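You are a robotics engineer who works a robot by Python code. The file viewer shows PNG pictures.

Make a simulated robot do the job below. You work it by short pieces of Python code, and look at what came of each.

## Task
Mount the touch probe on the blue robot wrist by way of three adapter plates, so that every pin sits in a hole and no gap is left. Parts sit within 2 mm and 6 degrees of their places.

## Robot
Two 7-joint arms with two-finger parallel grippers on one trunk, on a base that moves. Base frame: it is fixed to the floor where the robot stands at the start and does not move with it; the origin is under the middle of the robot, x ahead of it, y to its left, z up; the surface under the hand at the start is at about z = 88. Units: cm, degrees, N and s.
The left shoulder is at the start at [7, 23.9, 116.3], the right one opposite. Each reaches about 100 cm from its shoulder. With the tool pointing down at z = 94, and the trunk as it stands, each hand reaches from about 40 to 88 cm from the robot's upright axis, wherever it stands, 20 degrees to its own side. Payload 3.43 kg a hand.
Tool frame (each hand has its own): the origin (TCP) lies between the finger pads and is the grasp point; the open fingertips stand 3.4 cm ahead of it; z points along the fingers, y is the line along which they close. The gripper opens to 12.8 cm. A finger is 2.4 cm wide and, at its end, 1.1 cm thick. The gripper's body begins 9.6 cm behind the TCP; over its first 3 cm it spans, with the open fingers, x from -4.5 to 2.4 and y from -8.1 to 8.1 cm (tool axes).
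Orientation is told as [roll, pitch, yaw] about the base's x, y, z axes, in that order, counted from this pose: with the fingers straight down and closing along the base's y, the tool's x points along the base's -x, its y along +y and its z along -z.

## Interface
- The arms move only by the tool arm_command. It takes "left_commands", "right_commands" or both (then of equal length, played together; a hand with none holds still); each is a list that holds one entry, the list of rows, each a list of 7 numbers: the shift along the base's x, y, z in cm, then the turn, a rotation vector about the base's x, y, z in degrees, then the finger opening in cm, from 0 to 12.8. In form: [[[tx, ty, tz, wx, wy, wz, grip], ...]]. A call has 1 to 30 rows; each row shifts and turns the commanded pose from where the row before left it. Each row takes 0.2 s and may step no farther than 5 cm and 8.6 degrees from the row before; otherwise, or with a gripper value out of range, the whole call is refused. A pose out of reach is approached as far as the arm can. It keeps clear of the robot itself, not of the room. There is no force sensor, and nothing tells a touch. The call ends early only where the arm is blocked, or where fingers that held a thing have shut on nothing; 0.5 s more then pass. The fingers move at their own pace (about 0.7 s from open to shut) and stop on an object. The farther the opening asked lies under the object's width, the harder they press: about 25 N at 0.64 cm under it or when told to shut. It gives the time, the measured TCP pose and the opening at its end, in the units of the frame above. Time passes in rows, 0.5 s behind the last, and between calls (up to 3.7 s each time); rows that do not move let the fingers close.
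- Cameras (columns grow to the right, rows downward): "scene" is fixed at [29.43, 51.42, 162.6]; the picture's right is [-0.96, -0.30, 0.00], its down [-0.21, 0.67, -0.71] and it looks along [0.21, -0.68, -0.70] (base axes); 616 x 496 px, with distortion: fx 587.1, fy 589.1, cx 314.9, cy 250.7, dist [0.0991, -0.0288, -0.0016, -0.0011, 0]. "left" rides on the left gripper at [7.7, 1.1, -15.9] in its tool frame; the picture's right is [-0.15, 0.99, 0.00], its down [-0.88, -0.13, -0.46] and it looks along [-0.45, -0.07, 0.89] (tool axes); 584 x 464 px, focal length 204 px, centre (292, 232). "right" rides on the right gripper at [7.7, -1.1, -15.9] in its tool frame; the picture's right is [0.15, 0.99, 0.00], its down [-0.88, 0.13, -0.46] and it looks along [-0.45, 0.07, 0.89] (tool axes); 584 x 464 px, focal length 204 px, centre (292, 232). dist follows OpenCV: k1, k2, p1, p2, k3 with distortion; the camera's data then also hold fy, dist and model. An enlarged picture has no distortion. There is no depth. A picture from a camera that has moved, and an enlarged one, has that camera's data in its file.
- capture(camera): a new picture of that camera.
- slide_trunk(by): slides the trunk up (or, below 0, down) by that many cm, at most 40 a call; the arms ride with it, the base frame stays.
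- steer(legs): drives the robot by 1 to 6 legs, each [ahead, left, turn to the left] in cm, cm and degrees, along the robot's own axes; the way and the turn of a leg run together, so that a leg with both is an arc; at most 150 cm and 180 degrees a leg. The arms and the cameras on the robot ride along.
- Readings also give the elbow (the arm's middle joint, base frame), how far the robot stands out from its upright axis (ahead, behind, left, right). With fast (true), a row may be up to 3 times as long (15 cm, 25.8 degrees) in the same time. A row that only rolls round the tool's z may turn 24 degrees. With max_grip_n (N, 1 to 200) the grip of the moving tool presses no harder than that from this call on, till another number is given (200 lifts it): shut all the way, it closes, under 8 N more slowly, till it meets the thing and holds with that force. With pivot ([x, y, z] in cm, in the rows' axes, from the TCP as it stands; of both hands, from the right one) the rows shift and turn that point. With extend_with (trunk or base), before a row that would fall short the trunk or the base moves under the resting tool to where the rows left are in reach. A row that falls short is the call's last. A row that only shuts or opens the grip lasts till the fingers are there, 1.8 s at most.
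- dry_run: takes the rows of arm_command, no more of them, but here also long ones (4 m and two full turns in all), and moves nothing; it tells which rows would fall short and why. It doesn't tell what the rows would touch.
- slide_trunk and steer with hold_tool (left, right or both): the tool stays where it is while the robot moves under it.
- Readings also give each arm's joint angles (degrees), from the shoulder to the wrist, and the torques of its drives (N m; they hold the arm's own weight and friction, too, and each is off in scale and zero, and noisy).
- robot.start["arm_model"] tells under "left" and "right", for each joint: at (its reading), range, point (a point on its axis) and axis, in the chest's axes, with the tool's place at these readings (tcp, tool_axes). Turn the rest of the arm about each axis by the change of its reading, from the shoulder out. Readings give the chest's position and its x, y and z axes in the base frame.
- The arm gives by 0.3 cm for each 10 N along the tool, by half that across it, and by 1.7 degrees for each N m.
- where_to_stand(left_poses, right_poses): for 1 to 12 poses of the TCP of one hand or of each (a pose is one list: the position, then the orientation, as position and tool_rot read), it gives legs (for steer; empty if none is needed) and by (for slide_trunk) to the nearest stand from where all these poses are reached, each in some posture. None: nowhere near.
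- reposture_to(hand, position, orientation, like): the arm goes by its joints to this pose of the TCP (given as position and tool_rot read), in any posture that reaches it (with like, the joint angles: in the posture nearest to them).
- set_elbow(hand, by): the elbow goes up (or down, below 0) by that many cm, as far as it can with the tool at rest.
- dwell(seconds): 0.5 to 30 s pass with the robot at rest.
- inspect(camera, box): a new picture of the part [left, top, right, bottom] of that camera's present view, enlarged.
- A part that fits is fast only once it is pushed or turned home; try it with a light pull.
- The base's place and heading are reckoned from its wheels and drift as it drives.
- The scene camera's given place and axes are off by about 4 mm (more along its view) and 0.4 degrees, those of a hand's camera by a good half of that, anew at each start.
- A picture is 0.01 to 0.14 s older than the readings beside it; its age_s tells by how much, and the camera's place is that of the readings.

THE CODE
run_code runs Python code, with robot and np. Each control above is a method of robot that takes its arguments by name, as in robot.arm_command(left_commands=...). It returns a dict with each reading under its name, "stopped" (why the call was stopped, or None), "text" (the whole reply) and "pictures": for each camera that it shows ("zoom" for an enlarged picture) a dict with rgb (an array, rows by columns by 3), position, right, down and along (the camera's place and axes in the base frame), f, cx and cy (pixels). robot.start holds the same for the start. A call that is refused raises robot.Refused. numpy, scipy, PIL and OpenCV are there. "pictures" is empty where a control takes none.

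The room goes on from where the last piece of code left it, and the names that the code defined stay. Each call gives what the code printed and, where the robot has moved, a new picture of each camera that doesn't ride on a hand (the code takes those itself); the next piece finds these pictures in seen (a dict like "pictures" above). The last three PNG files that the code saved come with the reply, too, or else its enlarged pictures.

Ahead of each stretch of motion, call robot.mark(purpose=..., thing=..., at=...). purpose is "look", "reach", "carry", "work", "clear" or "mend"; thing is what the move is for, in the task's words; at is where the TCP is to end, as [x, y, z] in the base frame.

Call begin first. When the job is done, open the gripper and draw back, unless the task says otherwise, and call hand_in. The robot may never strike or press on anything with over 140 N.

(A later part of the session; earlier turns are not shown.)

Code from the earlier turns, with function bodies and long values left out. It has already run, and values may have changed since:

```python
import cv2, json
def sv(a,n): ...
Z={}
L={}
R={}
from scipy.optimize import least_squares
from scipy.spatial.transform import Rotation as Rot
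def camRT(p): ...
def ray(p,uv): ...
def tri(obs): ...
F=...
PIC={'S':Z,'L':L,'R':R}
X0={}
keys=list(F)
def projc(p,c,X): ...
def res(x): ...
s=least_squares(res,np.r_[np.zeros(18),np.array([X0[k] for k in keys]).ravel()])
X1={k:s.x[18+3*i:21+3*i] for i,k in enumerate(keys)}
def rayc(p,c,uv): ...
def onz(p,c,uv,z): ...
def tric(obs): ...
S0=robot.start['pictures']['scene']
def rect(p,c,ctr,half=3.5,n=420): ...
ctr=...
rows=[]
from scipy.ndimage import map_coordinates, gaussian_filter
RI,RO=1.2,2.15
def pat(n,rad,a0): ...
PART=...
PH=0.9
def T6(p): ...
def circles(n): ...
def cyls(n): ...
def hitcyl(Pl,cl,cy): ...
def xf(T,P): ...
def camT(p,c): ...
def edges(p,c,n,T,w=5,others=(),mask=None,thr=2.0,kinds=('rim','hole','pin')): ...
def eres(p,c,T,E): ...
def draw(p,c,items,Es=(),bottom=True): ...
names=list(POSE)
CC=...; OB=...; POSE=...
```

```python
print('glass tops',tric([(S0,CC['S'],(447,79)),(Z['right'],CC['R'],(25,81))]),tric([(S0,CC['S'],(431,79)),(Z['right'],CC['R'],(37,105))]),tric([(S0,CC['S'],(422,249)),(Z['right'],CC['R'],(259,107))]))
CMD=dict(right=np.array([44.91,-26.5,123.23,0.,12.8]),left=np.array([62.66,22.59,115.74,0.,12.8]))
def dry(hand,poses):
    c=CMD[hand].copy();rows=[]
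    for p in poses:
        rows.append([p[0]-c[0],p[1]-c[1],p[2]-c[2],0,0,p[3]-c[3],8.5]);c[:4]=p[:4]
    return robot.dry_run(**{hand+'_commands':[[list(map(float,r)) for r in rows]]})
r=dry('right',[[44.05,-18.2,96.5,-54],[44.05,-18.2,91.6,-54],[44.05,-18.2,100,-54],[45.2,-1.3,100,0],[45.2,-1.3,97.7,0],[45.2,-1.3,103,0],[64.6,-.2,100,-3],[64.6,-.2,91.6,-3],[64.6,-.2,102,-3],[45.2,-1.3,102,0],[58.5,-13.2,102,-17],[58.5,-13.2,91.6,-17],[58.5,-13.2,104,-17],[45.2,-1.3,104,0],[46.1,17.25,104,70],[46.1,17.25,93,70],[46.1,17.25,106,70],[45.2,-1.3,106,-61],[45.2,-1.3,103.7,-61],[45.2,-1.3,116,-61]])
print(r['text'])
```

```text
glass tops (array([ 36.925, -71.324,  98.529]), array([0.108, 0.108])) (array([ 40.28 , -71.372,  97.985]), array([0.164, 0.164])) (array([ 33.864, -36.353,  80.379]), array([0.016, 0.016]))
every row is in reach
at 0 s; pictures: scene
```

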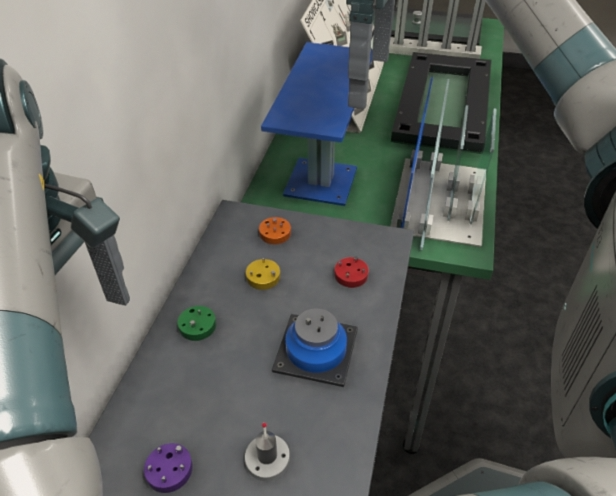

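```python
from scipy.interpolate import BSpline
def path(ctrl,vmax=3.6,wmax=7.5,nmin=3):
    C=np.array(ctrl,float);k=min(2,len(C)-1)
    kn=np.r_[[0]*k,np.linspace(0,1,len(C)-k+1),[1]*k]
    D=BSpline(kn,C,k)(np.linspace(0,1,600));d=np.diff(D,axis=0)
    sl=np.r_[0,np.cumsum(np.maximum(np.linalg.norm(d[:,:3],axis=1)/vmax,abs(d[:,3])/wmax)+1e-9)]
    n=nmin
    while True:
        v=np.minimum(1,np.minimum(np.arange(1,n+1)/2.5,np.arange(n,0,-1)/3.))
        if v.sum()>=sl[-1]: break
        n+=1
    t=np.r_[0,np.cumsum(v)]/v.sum()*sl[-1]
    return np.array([np.interp(t,sl,D[:,j]) for j in range(5)]).T
LAST={}
def show(r,hand):
    print('t',r['time_s'],'stopped',r['stopped'],'cmd',CMD[hand]);print(' pos',r[hand+'_position'],'rot',r[hand+'_tool_rot'],'gap',r[hand+'_finger_gap'],'elbow',r[hand+'_elbow'])
    print(' q',r[hand+'_joint angles'],'tau',r[hand+'_joint torques'],'chest',r['chest position'],'base',r['robot x, y, heading'])
def send(hand,P,**kw):
    global LAST
    d=np.diff(P,axis=0)
    rows=[[float(a[0]),float(a[1]),float(a[2]),0.,0.,float(a[3]),float(np.clip(g,0,12.8))] for a,g in zip(d,P[1:,4])]
    r=robot.arm_command(**{hand+'_commands':[rows]},**kw);CMD[hand]=P[-1].copy();LAST=r;show(r,hand);return r
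def go(hand,ctrl,vmax=3.6,wmax=7.5,nmin=3,**kw):
    return send(hand,path([CMD[hand]]+list(ctrl),vmax,wmax,nmin),**kw)
def toolT(r,hand):
    T=np.eye(4);T[:3,3]=r[hand+'_position'];T[:3,:3]=Rot.from_euler('xyz',r[hand+'_tool_rot'],degrees=True).as_matrix()@np.diag([-1,1,-1]);return T
CN=dict(S='scene',L='left',R='right')
def zoom(c,X,rad=4.0,full=None):
    p=S0 if c=='S' else (full or robot.capture(camera=CN[c])['pictures'][CN[c]])
    uv=projc(p,CC[c],np.array(X[:3]))[0];dep=(np.array(X[:3])-p['position'])@p['along']
    h=max(40,rad*p['f']/dep);H,W=p['rgb'].shape[:2]
    u=np.clip(uv[0],h,W-h);v=np.clip(uv[1],h,H-h)
    return robot.inspect(camera=CN[c],box=[int(u-h),int(v-h),int(u+h),int(v+h)])['pictures']['zoom']
x,y=POSE['red'][:2]
robot.mark(purpose='reach',thing='red adapter plate',at=[float(x),float(y),91.6])
r=go('right',[[x,y,106,-54,8.5],[x,y,96.0,-54,8.5]])
fr=robot.capture(camera='right')['pictures']['right'];sv(fr['rgb'],'a.png')
z1=zoom('R',POSE['red'],5.5,fr);sv(draw(z1,CC['R'],[('red',T6(POSE['red']))]),'b.png')
z2=zoom('S',POSE['red']+[0,0,2,0],8);sv(z2['rgb'],'c.png')
```

```text
t 3.4 stopped None cmd [ 44.047 -18.21   96.    -54.      8.5  ]
 pos [44.09, -18.45, 96.09] rot [-0.1, -0.2, -53.9] gap 8.59 elbow [38.83, -51.31, 125.14]
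 q [107.0, 43.9, -104.0, 133.5, -82.9, 80.3, -38.7] tau [19.32, -1.12, 7.81, -0.33, 0.37, 0.15, 0.06] chest [0.48, -0.01, 116.25] base [-0.36, -0.01, 0.1]
at 3 s; pictures: scene, a.png, b.png, c.png
```

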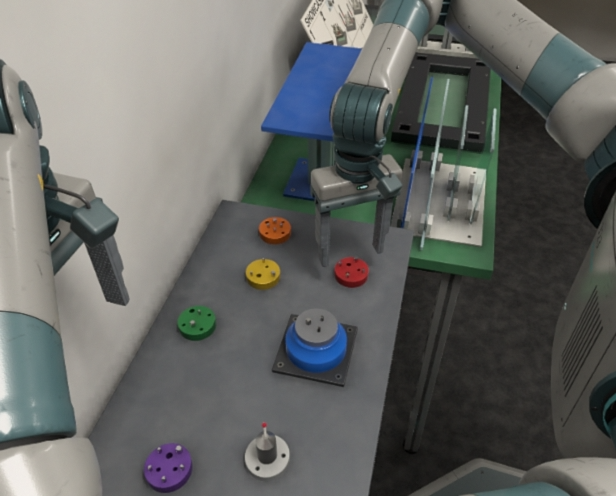

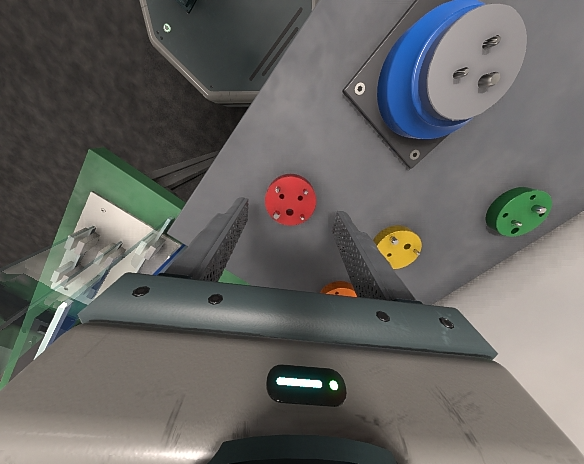

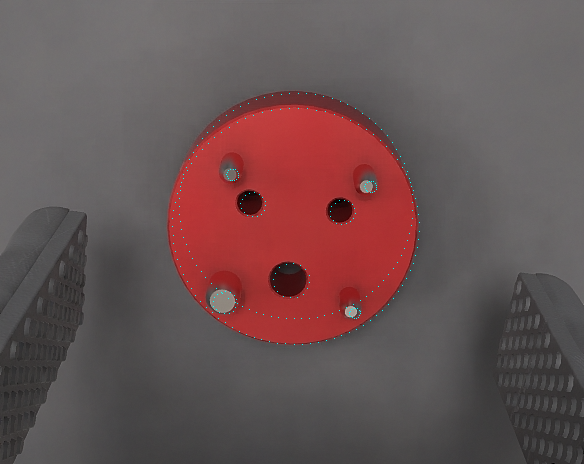

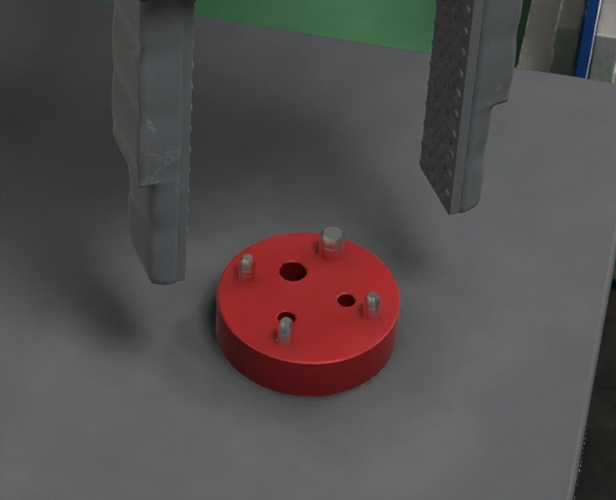

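```python
def fitpart(views,n,p0,free=(0,1,2,3),ws=(10,5,3),others=(),mask=None,kinds=('rim','hole','pin'),verbose=True):
    p=np.zeros(6);p[:len(p0)]=p0;free=list(free)
    for w in ws:
        Es=[edges(pp,c,n,T6(p),w=w,others=others,mask=mask,kinds=kinds) for pp,c in views]
        def f(x):
            q=p.copy();q[free]=x
            return np.concatenate([eres(pp,c,T6(q),E) for (pp,c),E in zip(views,Es)]+[(x-p[free])*0.05])
        so=least_squares(f,p[free],loss='cauchy',f_scale=max(.7,w/4));p[free]=so.x
    if verbose: print(n,p,'pts',[len(E) for E in Es],'med res',round(float(np.median(abs(so.fun))),2))
    return p,Es
VIEWS=[(c,c+'0',n,PIC[c][n],E) for c,n,E in OB]
def addview(c,tag,n,pic,key=None,**kw):
    p,Es=fitpart([(pic,CC[c])],n,POSE[key or n],**kw);VIEWS.append((c,tag,key or n,pic,Es[0]));return draw(pic,CC[c],[(n,T6(p))],Es)
ims=[addview('R','R1',n,zoom('R',POSE[n],4.6,fr)) for n in('red','wrist','green')]
sv(np.hstack(ims),'a.png')
DV={}
def bundle(sp=0.04,sa=0.08):
    global CC,DV
    tags=sorted({v[1] for v in VIEWS if v[0]!='S'});ks=sorted({v[2] for v in VIEWS})
    def un(x): return dict(S=x[:6],L=x[6:12],R=x[12:18]),dict(zip(ks,x[18:18+4*len(ks)].reshape(-1,4))),dict(zip(tags,x[18+4*len(ks):].reshape(-1,6)))
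    def f(x):
        C,P,D=un(x)
        r=[0.5*eres(pic,C[c]+D.get(tag,0),T6(P[n]),E) for c,tag,n,pic,E in VIEWS]
        r+=[x[:6]/np.array([.3,.3,.5,.3,.3,.3]),x[6:18]/0.18]+[D[t]/np.array([sp]*3+[sa]*3) for t in tags]
        r+=[np.array([P[n][2]-P['red'][2] for n in('green','yellow','purple')])/0.02]
        return np.concatenate(r)
    so=least_squares(f,np.r_[CC['S'],CC['L'],CC['R'],np.array([POSE[k][:4] for k in ks]).ravel(),np.zeros(6*len(tags))],loss='soft_l1')
    CC,P,DV=un(so.x);POSE.update(P)
    print('rms',np.sqrt(np.mean(so.fun**2)));[print(k,v) for d in(CC,P,DV) for k,v in d.items()]
bundle()
Tt=toolT(LAST,'right')
for a,b in[((86,211),(449,214)),((520,273),(185,280))]:
    X,e=tric([(z1,CC['R']+DV['R1'],a),(z2,CC['S'],b)]);print(X,e,xf(np.linalg.inv(Tt),X))
print(np.linalg.inv(Tt)@camT(z1,np.zeros(6)));print(np.linalg.inv(toolT(robot.start,'right'))@camT(Z['right'],np.zeros(6)))
print(robot.capture(camera='right')['text'])
```

```text
red [ 43.904 -18.183  89.61  -50.801   0.      0.   ] pts [196] med res 0.27
wrist [45.178 -1.194 94.012  3.696  0.     0.   ] pts [98] med res 0.21
green [ 64.997   0.062  89.088 -44.096   0.      0.   ] pts [148] med res 0.36
rms 0.31021251046828063
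S [ 0.149 -0.333  0.385  0.294  0.143 -0.201]
L [ 0.243  0.201 -0.187 -0.281  0.158 -0.045]
R [ 0.061 -0.2    0.381  0.084  0.06   0.189]
green [ 64.549  -0.014  89.422 -44.056]
probe [ 46.057  17.407  89.02  -44.943]
purple [ 57.712  22.458  89.413 -71.942]
red [ 43.94  -18.11   89.413 -50.647]
wrist [45.114 -1.179 94.052  3.693]
yellow [ 58.376 -13.085  89.419  76.917]
L0 [ 0.007  0.007 -0.006 -0.032  0.025 -0.009]
R0 [ 0.002  0.002 -0.023 -0.006 -0.025  0.056]
R1 [ 0.001 -0.009  0.039  0.022  0.038 -0.021]
[ 39.992 -19.849  92.67 ] [0.014 0.014] [[ 1.297 -4.129  3.422]]
[ 47.128 -14.72   92.537] [0.005 0.005] [[1.236 4.659 3.54 ]]
[[  0.149  -0.881  -0.45    7.799]
 [  0.989   0.131   0.071  -1.057]
 [ -0.004  -0.455   0.89  -15.956]
 [  0.      0.      0.      1.   ]]
[[  0.148  -0.881  -0.449   7.6  ]
 [  0.989   0.132   0.067  -1.23 ]
 [ -0.     -0.454   0.891 -16.11 ]
 [  0.      0.      0.      1.   ]]
taken
at 3 s; pictures: a.png
```

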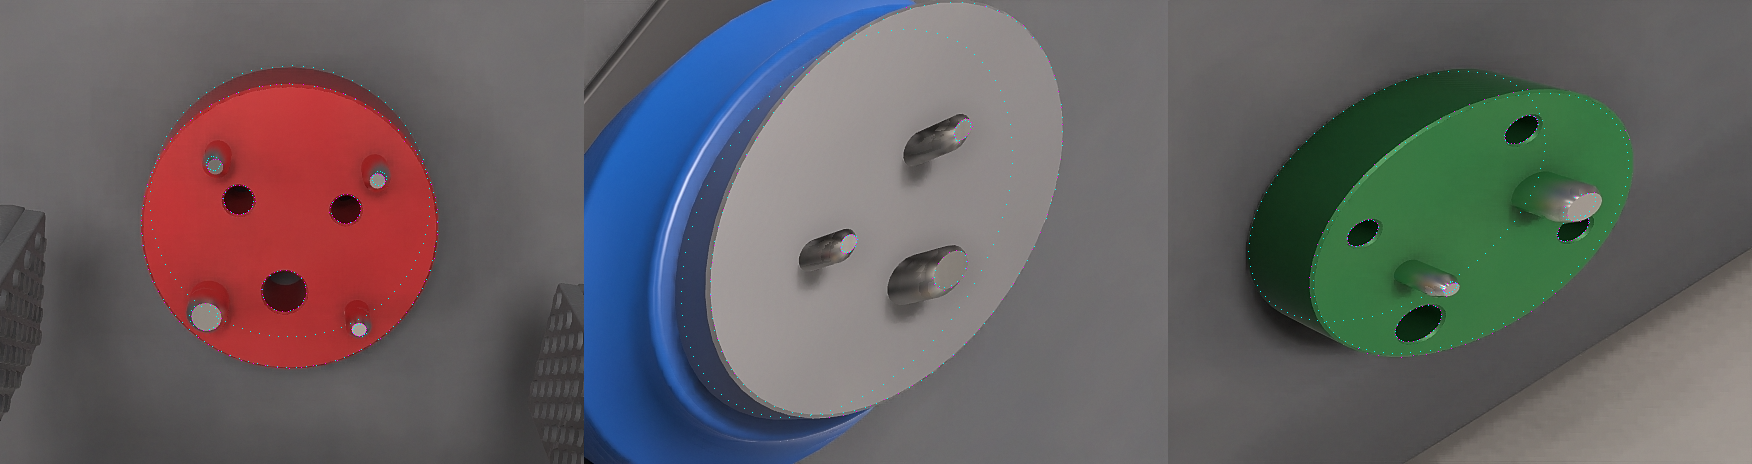

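```python
MNT={}
for h_,sg in(('right',1),('left',-1)):
    M=np.array([[sg*.1478,.989,0],[-.881,sg*.1316,-.4545],[-.4494,sg*.0673,.8907]]).T;U,_,Vt=np.linalg.svd(M)
    T=np.eye(4);T[:3,:3]=U@Vt;T[:3,3]=[7.7,-sg*1.15,-15.9];MNT[h_]=T
def tool_from_cam(p,hand='right'):
    T=camT(p,np.zeros(6))@np.linalg.inv(MNT[hand]);print(' tool(cam)',T[:3,3],Rot.from_matrix(T[:3,:3]@np.diag([-1,1,-1])).as_euler('xyz',degrees=True));return T
tool_from_cam(Z['right']);tool_from_cam(Z['left'],'left');tool_from_cam(z1)
g=[43.78,-18.10,91.6,-54,8.0]
robot.mark(purpose='reach',thing='red adapter plate',at=g[:3])
P=path([CMD['right'],g],vmax=2.0)
P=np.vstack([P,np.r_[g[:4],5.0]])
r=send('right',P)
fr=robot.capture(camera='right')['pictures']['right'];Tt=tool_from_cam(fr)
z1=zoom('R',POSE['red'],4.2,fr);z2=zoom('S',POSE['red'],4)
def fmask(Tt,gap):
    iT=np.linalg.inv(Tt)
    def m(Pw,cw):
        P=xf(iT,Pw);d=xf(iT,cw)[0]-P;ok=np.ones(len(P),bool)
        for lo,hi in(([-1.5,gap/2-.3,-10],[1.5,gap/2+1.7,3.6]),([-1.5,-gap/2-1.7,-10],[1.5,-gap/2+.3,3.6]),([-4.6,-8.2,-14],[2.5,8.2,-9.5])):
            t0=(np.array(lo)-P)/d;t1=(np.array(hi)-P)/d
            a=np.minimum(t0,t1).max(1);b=np.maximum(t0,t1).min(1);ok&=~((b>np.maximum(a,0))&(a<1))
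        return ok
    return m
mk=fmask(Tt,5.8)
pa,Es=fitpart([(z1,CC['R'])],'red',POSE['red'],mask=mk)
pa,Es=fitpart([(z1,CC['R']),(z2,CC['S'])],'red',POSE['red'],mask=mk,free=range(6))
sv(np.hstack([draw(z1,CC['R'],[('red',T6(pa))],Es[:1]),draw(z2,CC['S'],[('red',T6(pa))],Es[1:])[:464]]),'a.png')
```

```text
tool(cam) [ 45.01  -26.578 123.44 ] [0.008 0.001 0.001]
 tool(cam) [ 62.805  22.541 115.819] [-0.097  0.02   0.057]
 tool(cam) [ 44.159 -18.279  96.151] [  0.104  -0.211 -53.846]
t 5.3 stopped None cmd [ 43.78 -18.1   91.6  -54.     5.  ]
 pos [43.67, -18.13, 91.6] rot [-0.2, 0.0, -53.8] gap 5.69 elbow [39.66, -50.89, 123.06]
 q [103.0, 43.2, -107.3, 134.3, -89.1, 77.6, -36.6] tau [18.16, -0.3, 7.47, -0.19, 0.24, 0.2, 0.0] chest [0.59, 0.03, 116.21] base [-0.36, -0.01, 0.1]
 tool(cam) [ 43.729 -18.043  91.841] [ -0.163  -0.107 -53.88 ]
red [ 43.833 -18.118  89.546 -50.927   0.      0.   ] pts [165] med res 0.33
red [ 43.858 -18.147  89.451 -50.836  -0.648  -0.477] pts [164, 131] med res 0.36
at 5 s; pictures: scene, a.png
```

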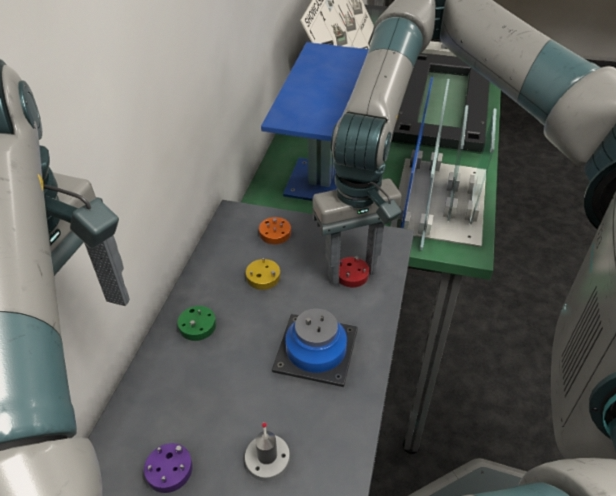

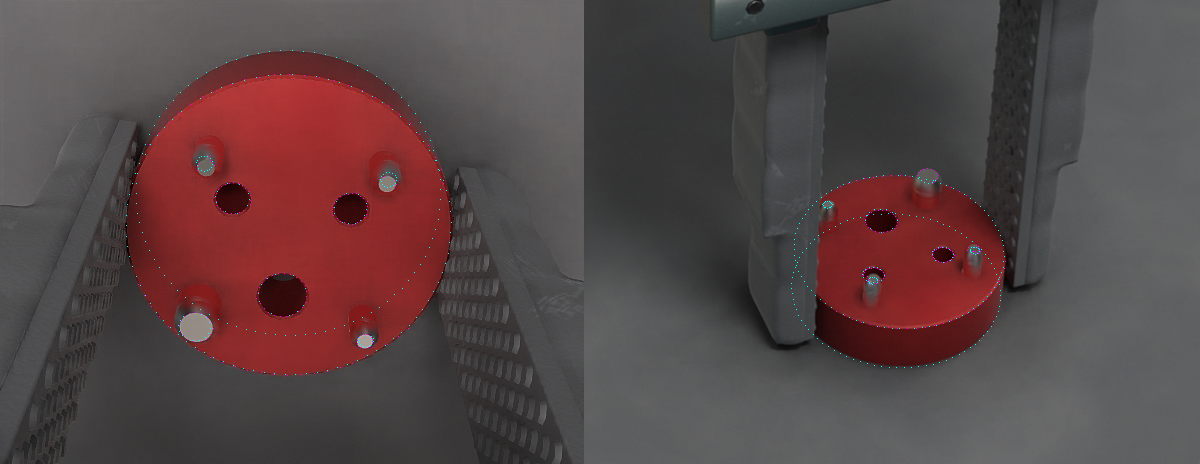

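```python
W=POSE['wrist'];c=CMD['right'].copy()
tx,ty=W[0]-0.10,W[1]-0.03
robot.mark(purpose='carry',thing='red adapter plate',at=[float(tx),float(ty),97.8])
r=go('right',[[c[0],c[1],101.3,-42,5],[tx,ty,101.3,.5,5],[tx,ty,99.4,.5,5]],vmax=3.2)
def look(held,p0,below,pb,gap=5.8,rad=4.6,freeb=(0,1,2)):
    global fr,Tt,z1,z2,z3,mk
    fr=robot.capture(camera='right')['pictures']['right'];Tt=tool_from_cam(fr);mk=fmask(Tt,gap)
    m=np.array(p0[:3])-[0,0,1]
    z1=zoom('R',m,rad,fr);z2=zoom('S',m,5.5);z3=zoom('L',m,5.5)
    V=[(z1,CC['R']),(z2,CC['S']),(z3,CC['L']+DV['L0'])]
    ph,_=fitpart(V[:1],held,p0,mask=mk,ws=(16,10,5,3))
    ph2,_=fitpart(V[1:],held,ph,mask=mk,ws=(6,4,3))
    ph6,Es=fitpart(V,held,ph,mask=mk,free=range(6),ws=(6,4,3))
    o=[(held,T6(ph6))]
    pb1,_=fitpart(V[:1],below,pb,mask=mk,others=o,free=(0,1),ws=(8,4,3))
    pb2,Eb=fitpart(V[1:],below,pb,mask=mk,others=o,free=(0,1),ws=(6,4,3))
    ims=[draw(V[0][0],V[0][1],[(held,T6(ph)),(below,T6(pb1))])]+[draw(p,c,[(held,T6(ph2)),(below,T6(pb2))])[:464] for p,c in V[1:]]
    sv(np.hstack(ims),'a.png');return ph,ph2,ph6,pb1,pb2
o=look('red',[W[0],W[1],97.25,W[3]],'wrist',W);print(W)
```

```text
t 6.9 stopped stopped in row 5 (right hand): the held thing left the tool; the commanded pose is now the measured one cmd [45.014 -1.209 99.4    0.5    5.   ]
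 pos [44.09, -13.01, 100.86] rot [-0.1, 0.0, -30.4] gap 5.0 elbow [41.47, -46.69, 128.17]
 q [110.2, 36.0, -98.8, 130.0, -75.5, 82.3, -58.0] tau [19.66, -1.39, 8.03, -1.97, 0.36, -0.01, 0.1] chest [0.44, -0.06, 116.13] base [-0.36, -0.01, 0.1]
 tool(cam) [ 44.287 -12.945 100.947] [ -0.114   0.008 -30.357]
red [45.262 -1.028 96.99  -2.695  0.     0.   ] pts [15] med res 0.35
red [45.28  -1.141 96.967 -1.426  0.     0.   ] pts [24, 16] med res 0.44
red [45.225 -1.031 96.983 -0.939  0.978  3.488] pts [17, 34, 18] med res 0.48
wrist [45.286 -1.139 94.052  3.693  0.     0.   ] pts [34] med res 0.15
wrist [45.112 -1.136 94.052  3.693  0.     0.   ] pts [40, 38] med res 0.21
[45.114 -1.179 94.052  3.693]
at 7 s; pictures: scene, a.png
```

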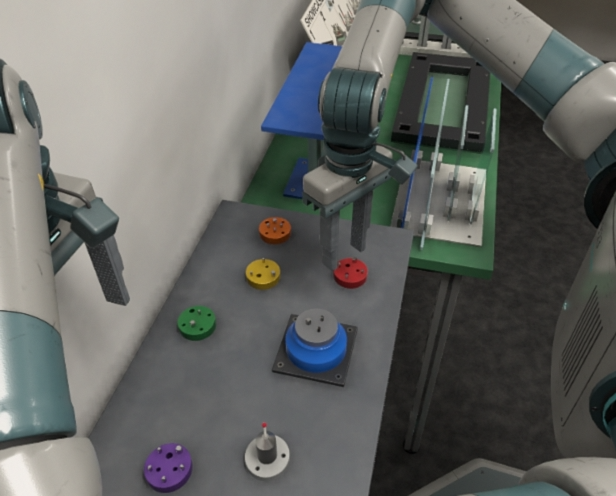

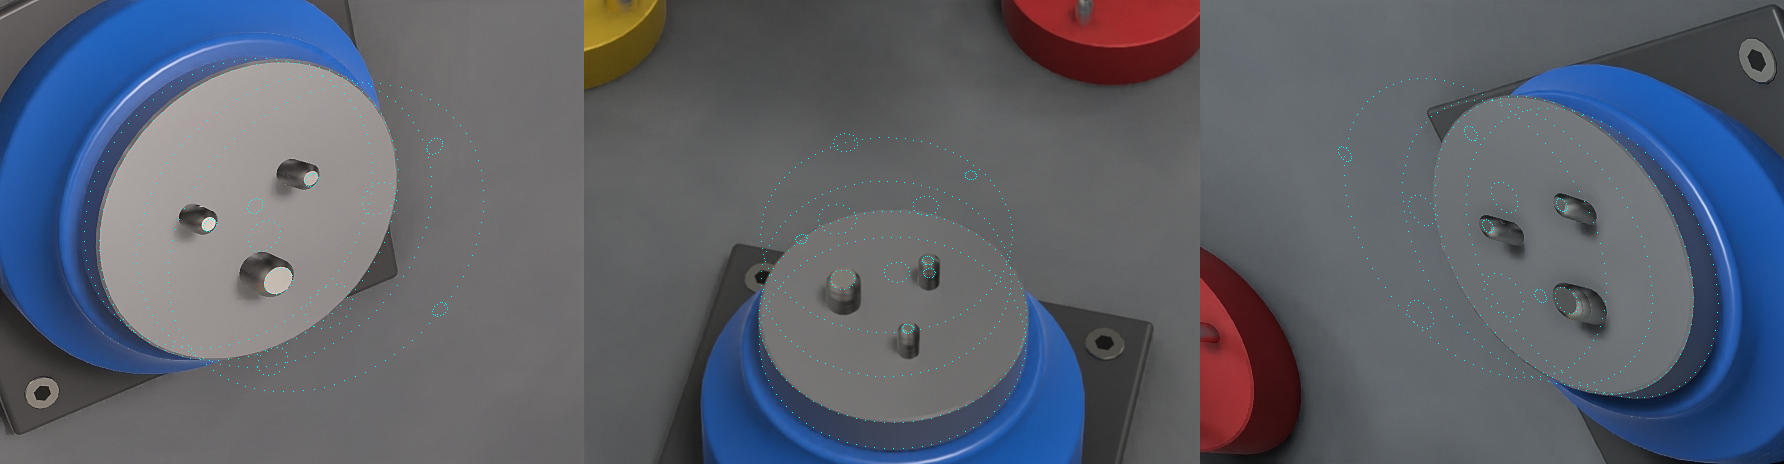

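```python
print(LAST['text'])
CMD['right']=np.array([44.17,-12.96,100.8,-30.4,5.0])
sv(fr['rgb'],'c.png')
V=[(zoom('R',POSE['red'],4.6,fr),CC['R']),(zoom('S',POSE['red'],4),CC['S']),(zoom('L',POSE['red'],5),CC['L']+DV['L0'])]
pr,Es=fitpart(V,'red',POSE['red'],mask=fmask(Tt,5),ws=(14,8,4,3))
for v in V: fitpart([v],'red',pr,mask=fmask(Tt,5),ws=(8,4,3),free=(0,1,3))
print(POSE['red'])
sv(np.hstack([draw(p,c,[('red',T6(pr))])[:464] for p,c in V]),'a.png')
tip=xf(Tt,[0,0,1.5])[0]
VF=[zoom('R',tip,5,fr),zoom('S',tip,4),zoom('L',tip,6)]
sv(np.hstack([p['rgb'][:464] for p in VF]),'b.png')
```

```text
time_s: 6.9
left_position: [62.73, 22.69, 115.74]
left_tool_rot: [0.1, 0.0, 0.0]
left_finger_gap: 12.8
left_joint angles: [101.7, 35.2, -71.5, 87.9, -80.5, 115.3, -123.6]
left_joint torques: [28.91, -3.56, 10.15, -4.3, -0.15, -0.01, 0.34]
left_elbow: [42.68, 46.35, 125.17]
right_position: [44.09, -13.01, 100.86]
right_tool_rot: [-0.1, 0.0, -30.4]
right_finger_gap: 5.0
right_joint angles: [110.2, 36.0, -98.8, 130.0, -75.5, 82.3, -58.0]
right_joint torques: [19.66, -1.39, 8.03, -1.97, 0.36, -0.01, 0.1]
right_elbow: [41.47, -46.69, 128.17]
right joints allow a turn about the tool's z of: [250.0, -110.0]
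trunk travel left (down, up): [-64.3, 29.7]
robot x, y, heading: [-0.36, -0.01, 0.1]
stands out: [68.4, 29.9, 54.4, 53.8]
chest position: [0.44, -0.06, 116.13]
chest axes: [[1.0, -0.0001, -0.0042], [0.0001, 1.0, 0.0002], [0.0042, -0.0002, 1.0]]
stopped in row 5 (right hand): the held thing left the tool; the commanded pose is now the measured one
red [ 44.046 -17.856  89.432 -48.834   0.      0.   ] pts [38, 144, 81] med res 0.38
red [ 44.178 -17.839  89.432 -48.382   0.      0.   ] pts [70] med res 0.37
red [ 44.04  -17.859  89.432 -48.592   0.      0.   ] pts [142] med res 0.33
red [ 44.046 -17.85   89.432 -49.252   0.      0.   ] pts [79] med res 0.39
[ 43.94  -18.11   89.413 -50.647]
at 7 s; pictures: c.png, a.png, b.png
```

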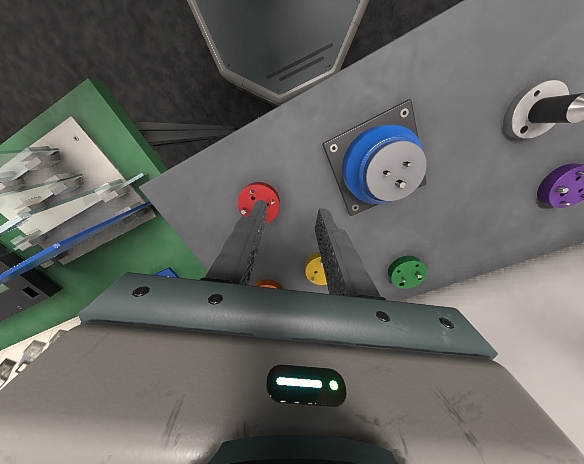

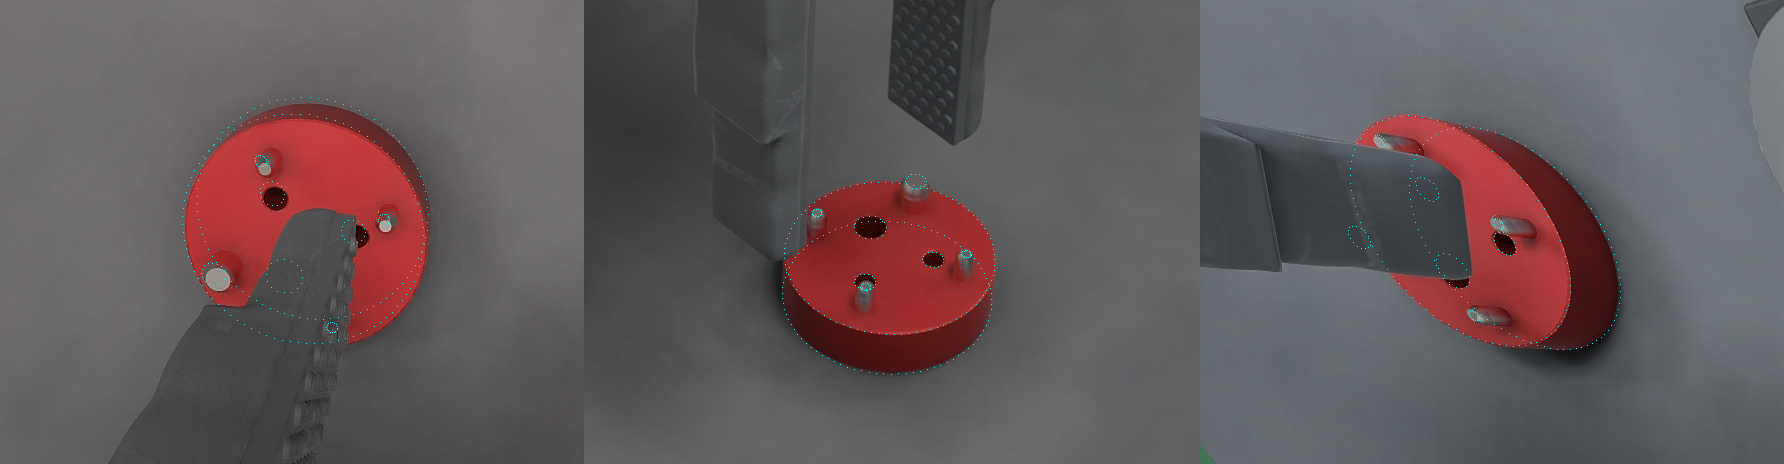

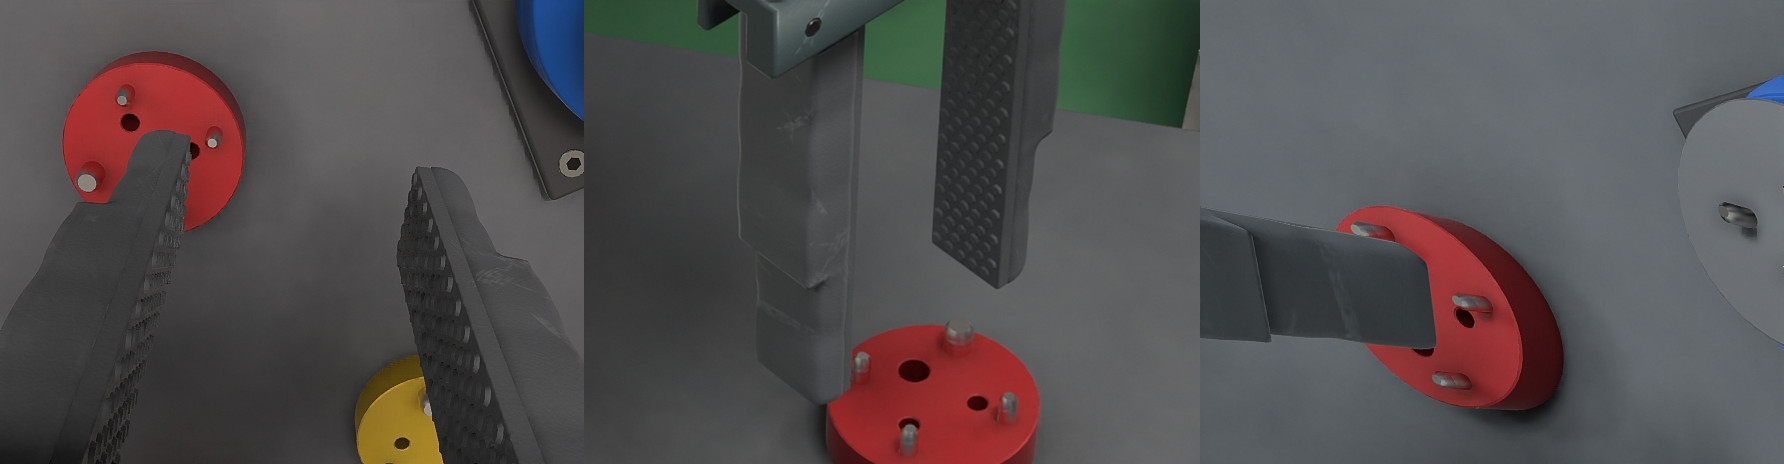

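```python
POSE['red2']=pr[:4].copy()
def reloc(c,items,mask=None,c0=None,others=(),ws=(10,5,3)):
    # items: (picture, part, pose); refine this shot's camera on parts whose place is known
    c0=CC[c] if c0 is None else c0;cc=c0.copy()
    for w in ws:
        Es=[edges(p,cc,n,T6(q),w=w,mask=mask,others=others) for p,n,q in items]
        so=least_squares(lambda x:np.concatenate([eres(p,x,T6(q),E) for (p,n,q),E in zip(items,Es)]+[(x-c0)/np.array([.12]*3+[.2]*3)]),cc,loss='soft_l1');cc=so.x
    print('reloc',c,cc-c0,[len(E) for E in Es],np.median(abs(so.fun)).round(2));return cc
it=[(zoom('R',POSE[k],4.6,fr),n,POSE[k]) for n,k in(('red','red2'),('wrist','wrist'),('green','green'))]
cr=reloc('R',it,mask=fmask(Tt,5))
for a,b in[((189,135),(413,289)),((417,167),(262,398))]:
    X,e=tric([(VF[0],cr,a),(VF[1],CC['S'],b)]);print(X,e,xf(np.linalg.inv(toolT(LAST,'right')),X))
# geometry refinement: pin height and plate thickness
for c,tag,n,pic,E in VIEWS:
    if n in('probe','wrist'): continue
    cc=CC[c]+DV.get(tag,0);T=T6(POSE[n]);cw=camT(pic,cc)[:3,3];az=np.arctan2(*(cw-T[:3,3])[1::-1])
    a=az+np.linspace(-.8,.8,40);hs=np.arange(1.2,1.9,.01);pf=[]
    for h in hs:
        uv=projc(pic,cc,T[:3,3]+np.c_[2.9*np.cos(a),2.9*np.sin(a),np.full(40,-h)])-.5
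        col=np.array([map_coordinates(pic['_g'][...,j],[uv[:,1],uv[:,0]],order=1).mean() for j in range(3)]);pf.append(np.ptp(col))
    print(tag,n,'h',hs[np.argmin(np.gradient(pf))].round(2),'elev',np.degrees(np.arcsin((cw-T[:3,3])[2]/np.linalg.norm(cw-T[:3,3]))).round())
```

```text
reloc R [-0.096 -0.13  -0.062 -0.025  0.045  0.078] [91, 116, 190] 0.54
[ 41.895 -14.617  97.368] [0.031 0.031] [[ 1.081 -2.491  3.497]]
[ 44.612 -10.106  97.069] [0.018 0.018] [[1.019 2.775 3.786]]
S0 red h 1.53 elev 46.0
S0 green h 1.54 elev 50.0
S0 yellow h 1.54 elev 46.0
S0 purple h 1.54 elev 61.0
L0 red h 1.54 elev 44.0
L0 green h 1.53 elev 59.0
L0 yellow h 1.54 elev 49.0
L0 purple h 1.8 elev 86.0
R0 red h 1.57 elev 77.0
R0 yellow h 1.56 elev 63.0
R0 purple h 1.53 elev 42.0
R1 red h 1.53 elev 71.0
R1 green h 1.54 elev 38.0
at 7 s; pictures: 055_zoom.png, 056_zoom.png, 057_zoom.png
```

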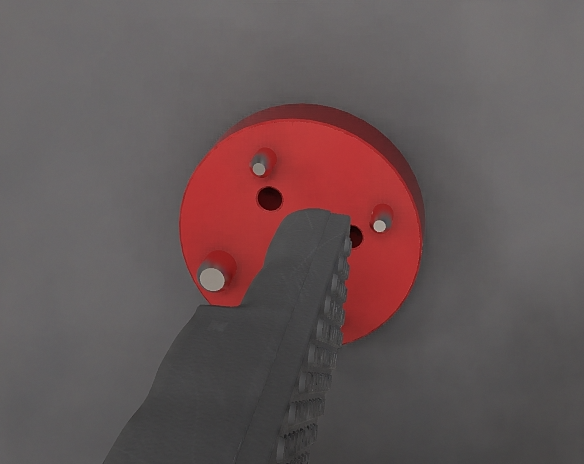

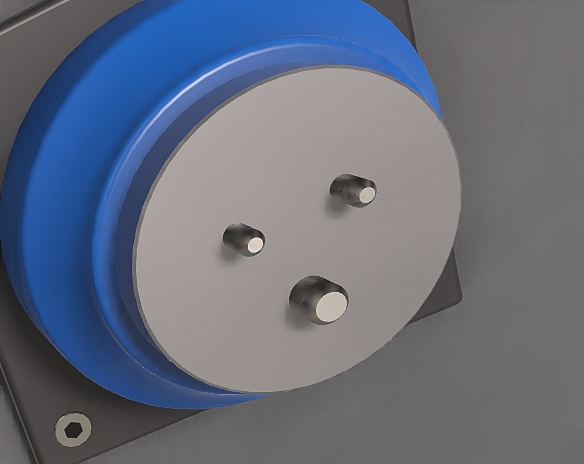

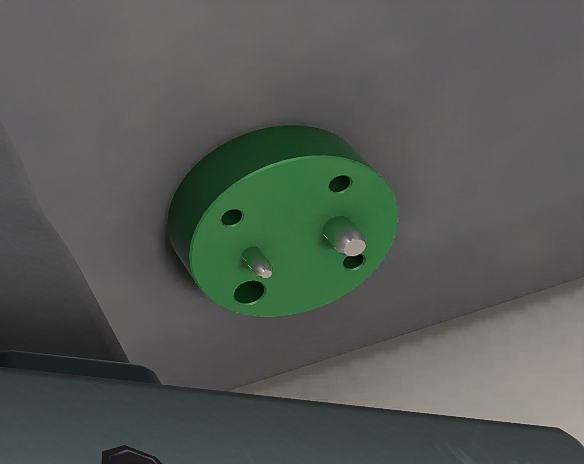

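```python
def send(hand,P,**kw):
    global LAST
    d=np.diff(P,axis=0)
    rows=[[float(a[0]),float(a[1]),float(a[2]),0.,0.,float(a[3]),round(float(np.clip(g,0,12.8)),2)] for a,g in zip(d,P[1:,4])]
    r=robot.arm_command(**{hand+'_commands':[rows]},**kw);CMD[hand]=P[-1].copy();LAST=r
    if r['stopped']: CMD[hand][:3]=r[hand+'_position'];CMD[hand][3]=r[hand+'_tool_rot'][2]
    show(r,hand);return r
CMD['right']=np.array([44.09,-13.01,100.8,-30.4,5.0])
g=[44.0,-17.9,91.45,-52.5,8.2]
robot.mark(purpose='mend',thing='red adapter plate',at=g[:3])
P=path([CMD['right'],[g[0],g[1],98.5,-52.5,8.2],[g[0],g[1],95,-52.5,8.2],g],vmax=2.6);P[1:,4]=8.2
P=np.vstack([P,np.r_[g[:4],0],np.r_[g[:4],0]])
r=send('right',P)
fr=robot.capture(camera='right')['pictures']['right'];Tt=tool_from_cam(fr);mk=fmask(Tt,5.8)
V=[(zoom('R',POSE['red2'],4.6,fr),CC['R']),(zoom('S',POSE['red2'],4),CC['S']),(zoom('L',POSE['red2'],5),CC['L']+DV['L0'])]
pa,_=fitpart(V[:1],'red',POSE['red2'],mask=mk);pb,_=fitpart(V[1:],'red',POSE['red2'],mask=mk)
print('in tool',xf(np.linalg.inv(Tt),pa[:3]),V[2][0]['position'])
sv(np.hstack([p['rgb'][:464] for p,c in V]),'a.png')
```

```text
t 9.8 stopped None cmd [ 44.   -17.9   91.45 -52.5    0.  ]
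 pos [44.08, -17.78, 91.48] rot [0.1, 0.0, -52.4] gap 5.69 elbow [40.08, -50.7, 122.31]
 q [102.0, 42.6, -106.8, 133.5, -89.7, 77.6, -38.1] tau [19.86, -0.56, 8.4, -0.09, 0.22, -0.17, 0.06] chest [0.45, -0.05, 116.16] base [-0.36, -0.01, 0.1]
 tool(cam) [ 44.359 -17.643  91.516] [  0.142  -0.094 -52.375]
red [ 43.926 -17.854  89.602 -47.621   0.      0.   ] pts [36] med res 0.48
red [ 44.139 -17.327  89.869 -46.453   0.      0.   ] pts [104, 34] med res 0.52
in tool [[ 0.101 -0.476  1.912]] [ 55.21  23.81 131.76]
at 10 s; pictures: scene, a.png
```

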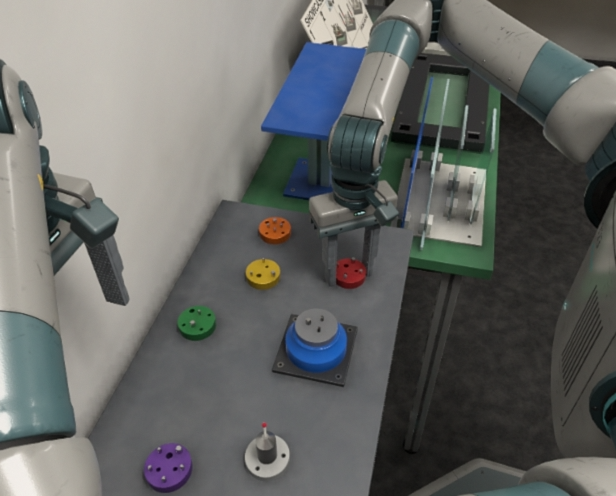

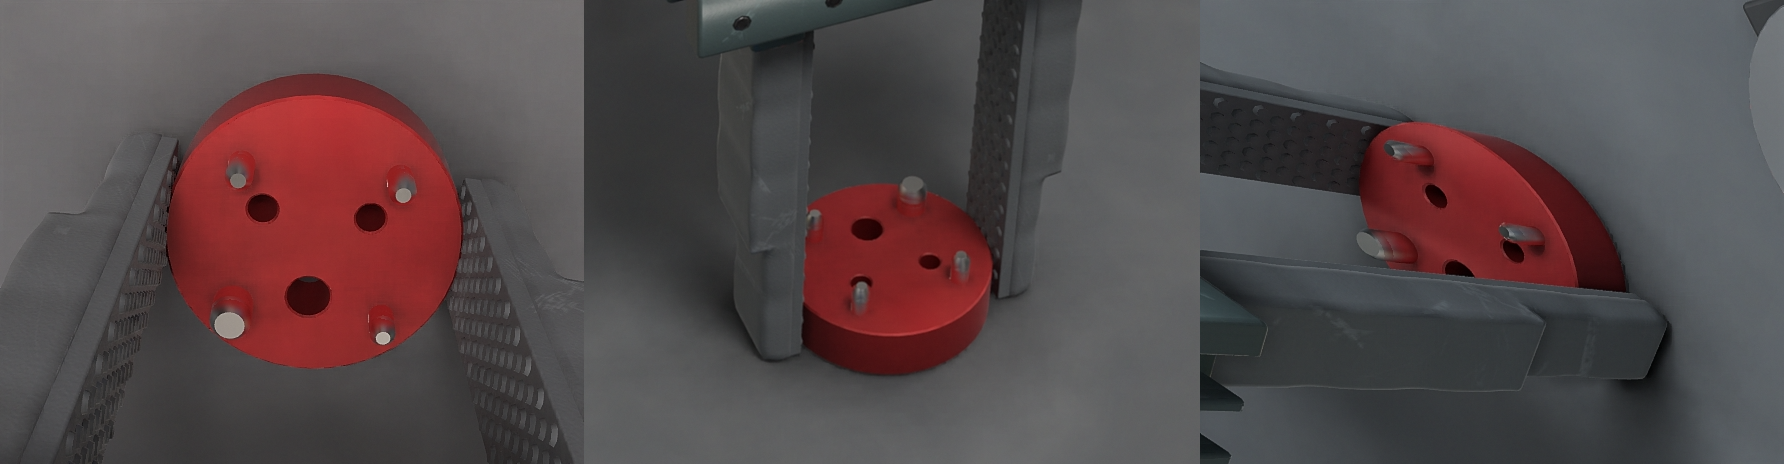

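```python
def coarse(p,c,n,p0,mask=None,rng=0.7,yaws=(-4,-2,0,2,4)):
    im=gaussian_filter(np.asarray(p['rgb']).astype(float),(1.5,1.5,0));gy,gx=np.gradient(im,axis=(0,1));G=np.sqrt(np.sqrt((gx**2+gy**2).sum(2)))
    Pl=np.vstack([np.c_[x+r*np.cos(np.arange(N)*2*np.pi/N),y+r*np.sin(np.arange(N)*2*np.pi/N),np.full(N,z)] for k,x,y,z,r,N in circles(n)])
    p0=np.array(p0,float)
    if mask is not None: Pl=Pl[mask(xf(T6(p0),Pl),camT(p,c)[:3,3])]
    iC=np.linalg.inv(camT(p,c));best=(-1,None);gr=np.arange(-rng,rng+.01,.04);D=np.array([[a,b,0] for a in gr for b in gr])
    for dy in yaws:
        q=p0.copy();q[3]+=dy;Q=xf(iC,(xf(T6(q),Pl)[None]+D[:,None]).reshape(-1,3))
        sc=map_coordinates(G,[p['cy']+p['f']*Q[:,1]/Q[:,2]-.5,p['cx']+p['f']*Q[:,0]/Q[:,2]-.5],order=1).reshape(len(D),-1).mean(1)
        if sc.max()>best[0]: q[:3]+=D[sc.argmax()];best=(sc.max(),q)
    return best[1]
def fixL(p):
    for k in('position','right','down','along'): p[k]=Z['left'][k]
    return p
def inhand(n,yawrel,zt=2.0,gap=5.8,rad=4.6):
    global fr,Tt,mk,z1
    fr=robot.capture(camera='right')['pictures']['right'];Tt=tool_from_cam(fr);mk=fmask(Tt,gap)
    ty=Rot.from_matrix(Tt[:3,:3]@np.diag([-1,1,-1])).as_euler('xyz',degrees=True)[2]
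    p0=np.r_[xf(Tt,[0,0,zt])[0],ty+yawrel];z1=zoom('R',p0-[0,0,1,0],rad,fr)
    p0=coarse(z1,CC['R'],n,p0,mk);p,Es=fitpart([(z1,CC['R'])],n,p0,mask=mk,ws=(6,4,3))
    p6,Es=fitpart([(z1,CC['R'])],n,p,mask=mk,ws=(4,3),free=range(6))
    for q in(p,p6):
        A=np.linalg.inv(Tt)@T6(q);print(' in tool',A[:3,3],Rot.from_matrix(np.diag([-1,1,-1])@A[:3,:3]).as_euler('xyz',degrees=True))
    return p,p6,Es
a=inhand('red',3.7)
c=CMD['right'].copy()
robot.mark(purpose='carry',thing='red adapter plate',at=[float(tx),float(ty),97.7])
P=np.array([c+[0,0,dz,0,0] for dz in(0,.3,1,2.2,3.8,5.4,6.4)])
r=send('right',P)
a=inhand('red',3.7)
sv(draw(z1,CC['R'],[('red',T6(a[1]))],a[2]),'a.png')
```

```text
tool(cam) [ 44.359 -17.643  91.516] [  0.142  -0.094 -52.375]
red [ 44.416 -17.631  89.513 -49.505   0.      0.   ] pts [164] med res 0.29
red [ 44.421 -17.636  89.498 -49.411   0.058  -0.411] pts [163] med res 0.26
 in tool [-0.022  0.048  2.003] [-0.137  0.101  2.87 ]
 in tool [-0.029  0.049  2.018] [ 0.212 -0.122  2.964]
t 11.5 stopped None cmd [ 44.   -17.9   97.85 -52.5    0.  ]
 pos [44.0, -17.97, 97.84] rot [0.1, 0.0, -52.4] gap 5.69 elbow [38.63, -51.35, 126.33]
 q [108.7, 43.7, -102.6, 133.3, -80.1, 81.1, -40.3] tau [20.09, -1.11, 8.19, -1.57, 0.34, 0.04, 0.06] chest [0.43, -0.04, 116.15] base [-0.36, -0.01, 0.1]
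 tool(cam) [ 44.072 -17.806  97.877] [  0.123   0.044 -52.478]
red [ 44.126 -17.788  95.874 -49.672   0.      0.   ] pts [159] med res 0.31
red [ 44.139 -17.799  95.836 -49.809  -0.567  -0.157] pts [160] med res 0.29
 in tool [-0.02   0.05   2.002] [-0.125 -0.038  2.806]
 in tool [-0.037  0.053  2.04 ] [-0.371 -0.573  2.671]
at 11 s; pictures: scene, a.png
```

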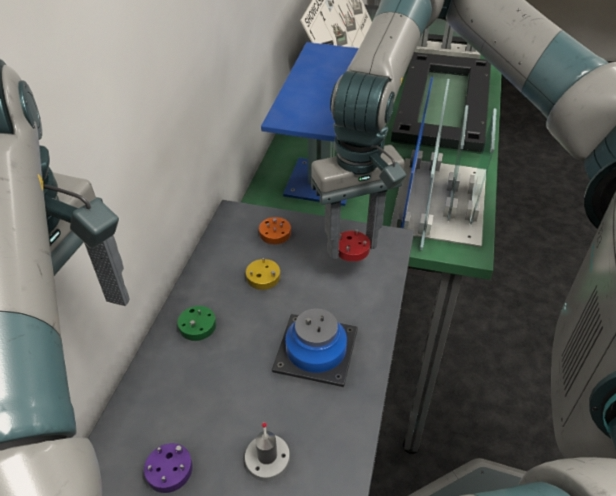

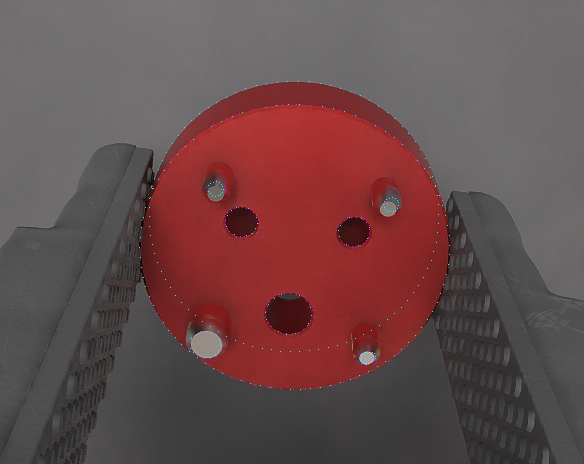

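```python
c=CMD['right'].copy();tx,ty=W[0]-0.10,W[1]-0.08
r=go('right',[[c[0],c[1]+2,100.4,-44,0],[tx,ty,100.4,.9,0],[tx,ty,99.2,.9,0]],vmax=2.8)
def look(held,yawrel,below,pb,gap=5.8,zt=2.0,rad=4.6):
    global z2,z3,V
    ph,ph6,_=inhand(held,yawrel,zt,gap,rad)
    m=ph[:3]-[0,0,1.5]
    z2=zoom('S',m,5.5);z3=fixL(zoom('L',m,6.5))
    V=[(z1,CC['R']),(z2,CC['S']),(z3,CC['L']+DV['L0'])]
    q=coarse(*V[1],held,ph,mk,rng=.4,yaws=(0,))
    print('S+L:',end=' ');ph2,_=fitpart(V[1:],held,q,mask=mk,ws=(8,4,3))
    for v,nm in zip(V[1:],'SL'): print(nm,end=' ');fitpart([v],held,ph2,mask=mk,ws=(4,3),free=(0,1))
    o=[(held,T6(ph))];dz=ph[2]-ph2[2]
    print('R below:',end=' ');pb1,E1=fitpart(V[:1],below,np.array(pb[:4])+np.r_[ph[:3]-ph2[:3],0],mask=mk,others=o,free=(0,1),ws=(8,4,3))
    o=[(held,T6(ph2))]
    for v,nm in zip(V[1:],'SL'): print(nm,'below:',end=' ');fitpart([v],below,pb,mask=mk,others=o,free=(0,1),ws=(6,4,3))
    print('need (S+L)',np.array(pb[:3])-ph2[:3],' need (R)',pb1[:3]-ph[:3])
    ims=[draw(*V[0],[(held,T6(ph)),(below,T6(pb1))],E1)]+[draw(p,c,[(held,T6(ph2)),(below,T6(pb))])[:464] for p,c in V[1:]]
    sv(np.hstack(ims),'a.png');return ph,ph2,pb1
if not r['stopped']: o=look('red',2.8,'wrist',W)
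print(W)
```

```text
t 13.7 stopped None cmd [45.014 -1.259 99.2    0.9    0.   ]
 pos [45.03, -1.26, 99.22] rot [-0.1, -0.1, 0.9] gap 5.69 elbow [47.13, -34.83, 127.18]
 q [105.6, 19.0, -95.8, 120.8, -78.0, 82.0, -80.6] tau [22.11, 0.51, 8.72, -1.73, 0.24, -0.1, 0.09] chest [0.54, 0.14, 116.29] base [-0.36, -0.01, 0.1]
 tool(cam) [44.991 -1.111 99.452] [-0.058 -0.169  0.777]
red [45.015 -1.067 97.456  3.734  0.     0.   ] pts [161] med res 0.32
red [45.029 -1.065 97.424  3.799  0.324 -0.44 ] pts [160] med res 0.31
 in tool [-0.019  0.046  1.995] [0.067 0.166 2.957]
 in tool [-0.033  0.048  2.028] [ 0.361 -0.295  3.021]
S+L: red [45.068 -1.288 97.247  2.669  0.     0.   ] pts [60, 52] med res 0.48
S red [45.061 -1.243 97.247  2.669  0.     0.   ] pts [54] med res 0.37
L red [45.069 -1.292 97.247  2.669  0.     0.   ] pts [54] med res 0.27
R below: wrist [45.095 -1.173 94.262  3.693  0.     0.   ] pts [22] med res 0.38
S below: wrist [45.089 -1.14  94.052  3.693  0.     0.   ] pts [28] med res 0.25
L below: wrist [45.106 -1.365 94.052  3.693  0.     0.   ] pts [20] med res 0.11
need (S+L) [ 0.045  0.109 -3.194]  need (R) [ 0.08  -0.106 -3.194]
[45.114 -1.179 94.052  3.693]
at 14 s; pictures: scene, a.png
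```

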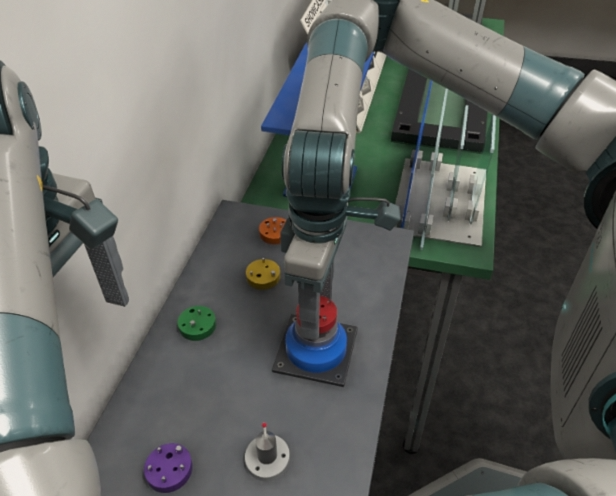

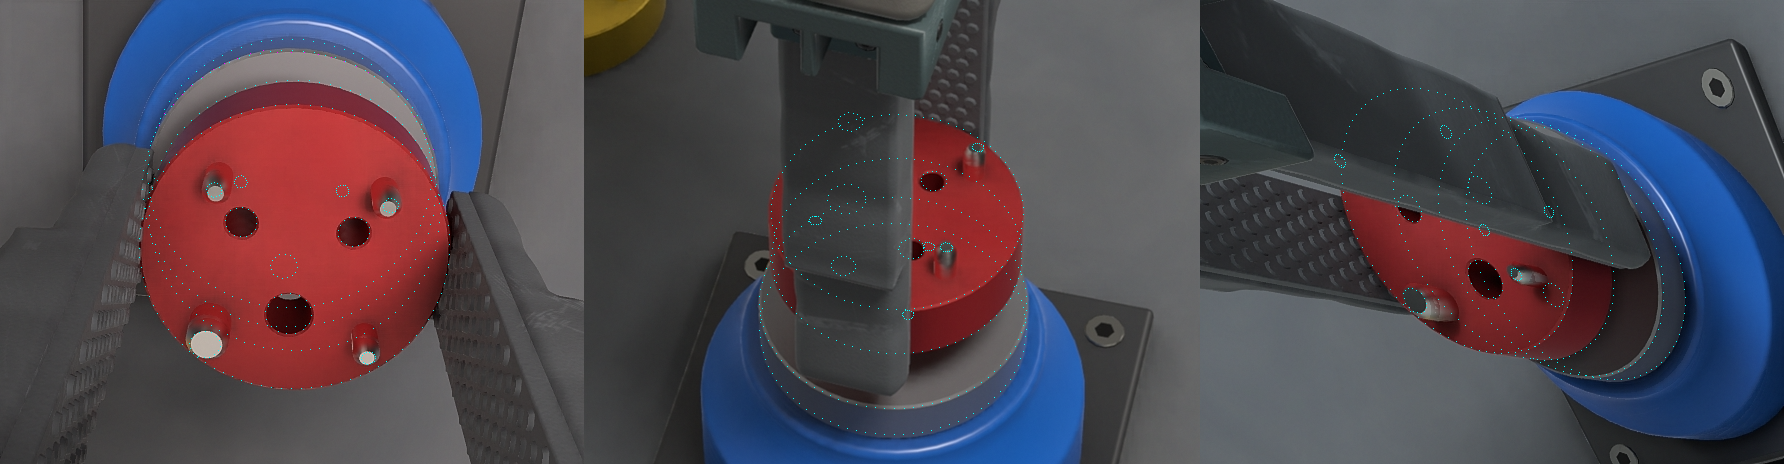

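```python
for PH in(0.9,0.95,1.0,1.05):
    tot=[]
    for pic,cc,n,q,m_ in[(z1,CC['R'],'red',o[0],mk)]+[(pic,CC[c]+DV.get(tag,0),n,POSE[n],None) for c,tag,n,pic,E in VIEWS if tag=='R1']:
        p,Es=fitpart([(pic,cc)],n,q,mask=m_,ws=(4,3),verbose=False);e=eres(pic,cc,T6(p),Es[0]);tot.append((round(float(np.mean(abs(e))),3),len(e)))
    print(PH,tot)
sv(fr['rgb'],'b.png');fl=robot.capture(camera='left')['pictures']['left'];sv(fl['rgb'],'c.png')
```

```text
0.9 [(0.52, 159), (0.43, 191), (0.499, 102), (0.884, 177)]
0.95 [(0.618, 160), (0.495, 195), (0.299, 106), (0.599, 144)]
1.0 [(0.649, 160), (0.478, 190), (0.407, 80), (0.455, 126)]
1.05 [(0.555, 147), (0.415, 180), (0.396, 70), (0.433, 110)]
at 14 s; pictures: b.png, c.png
```

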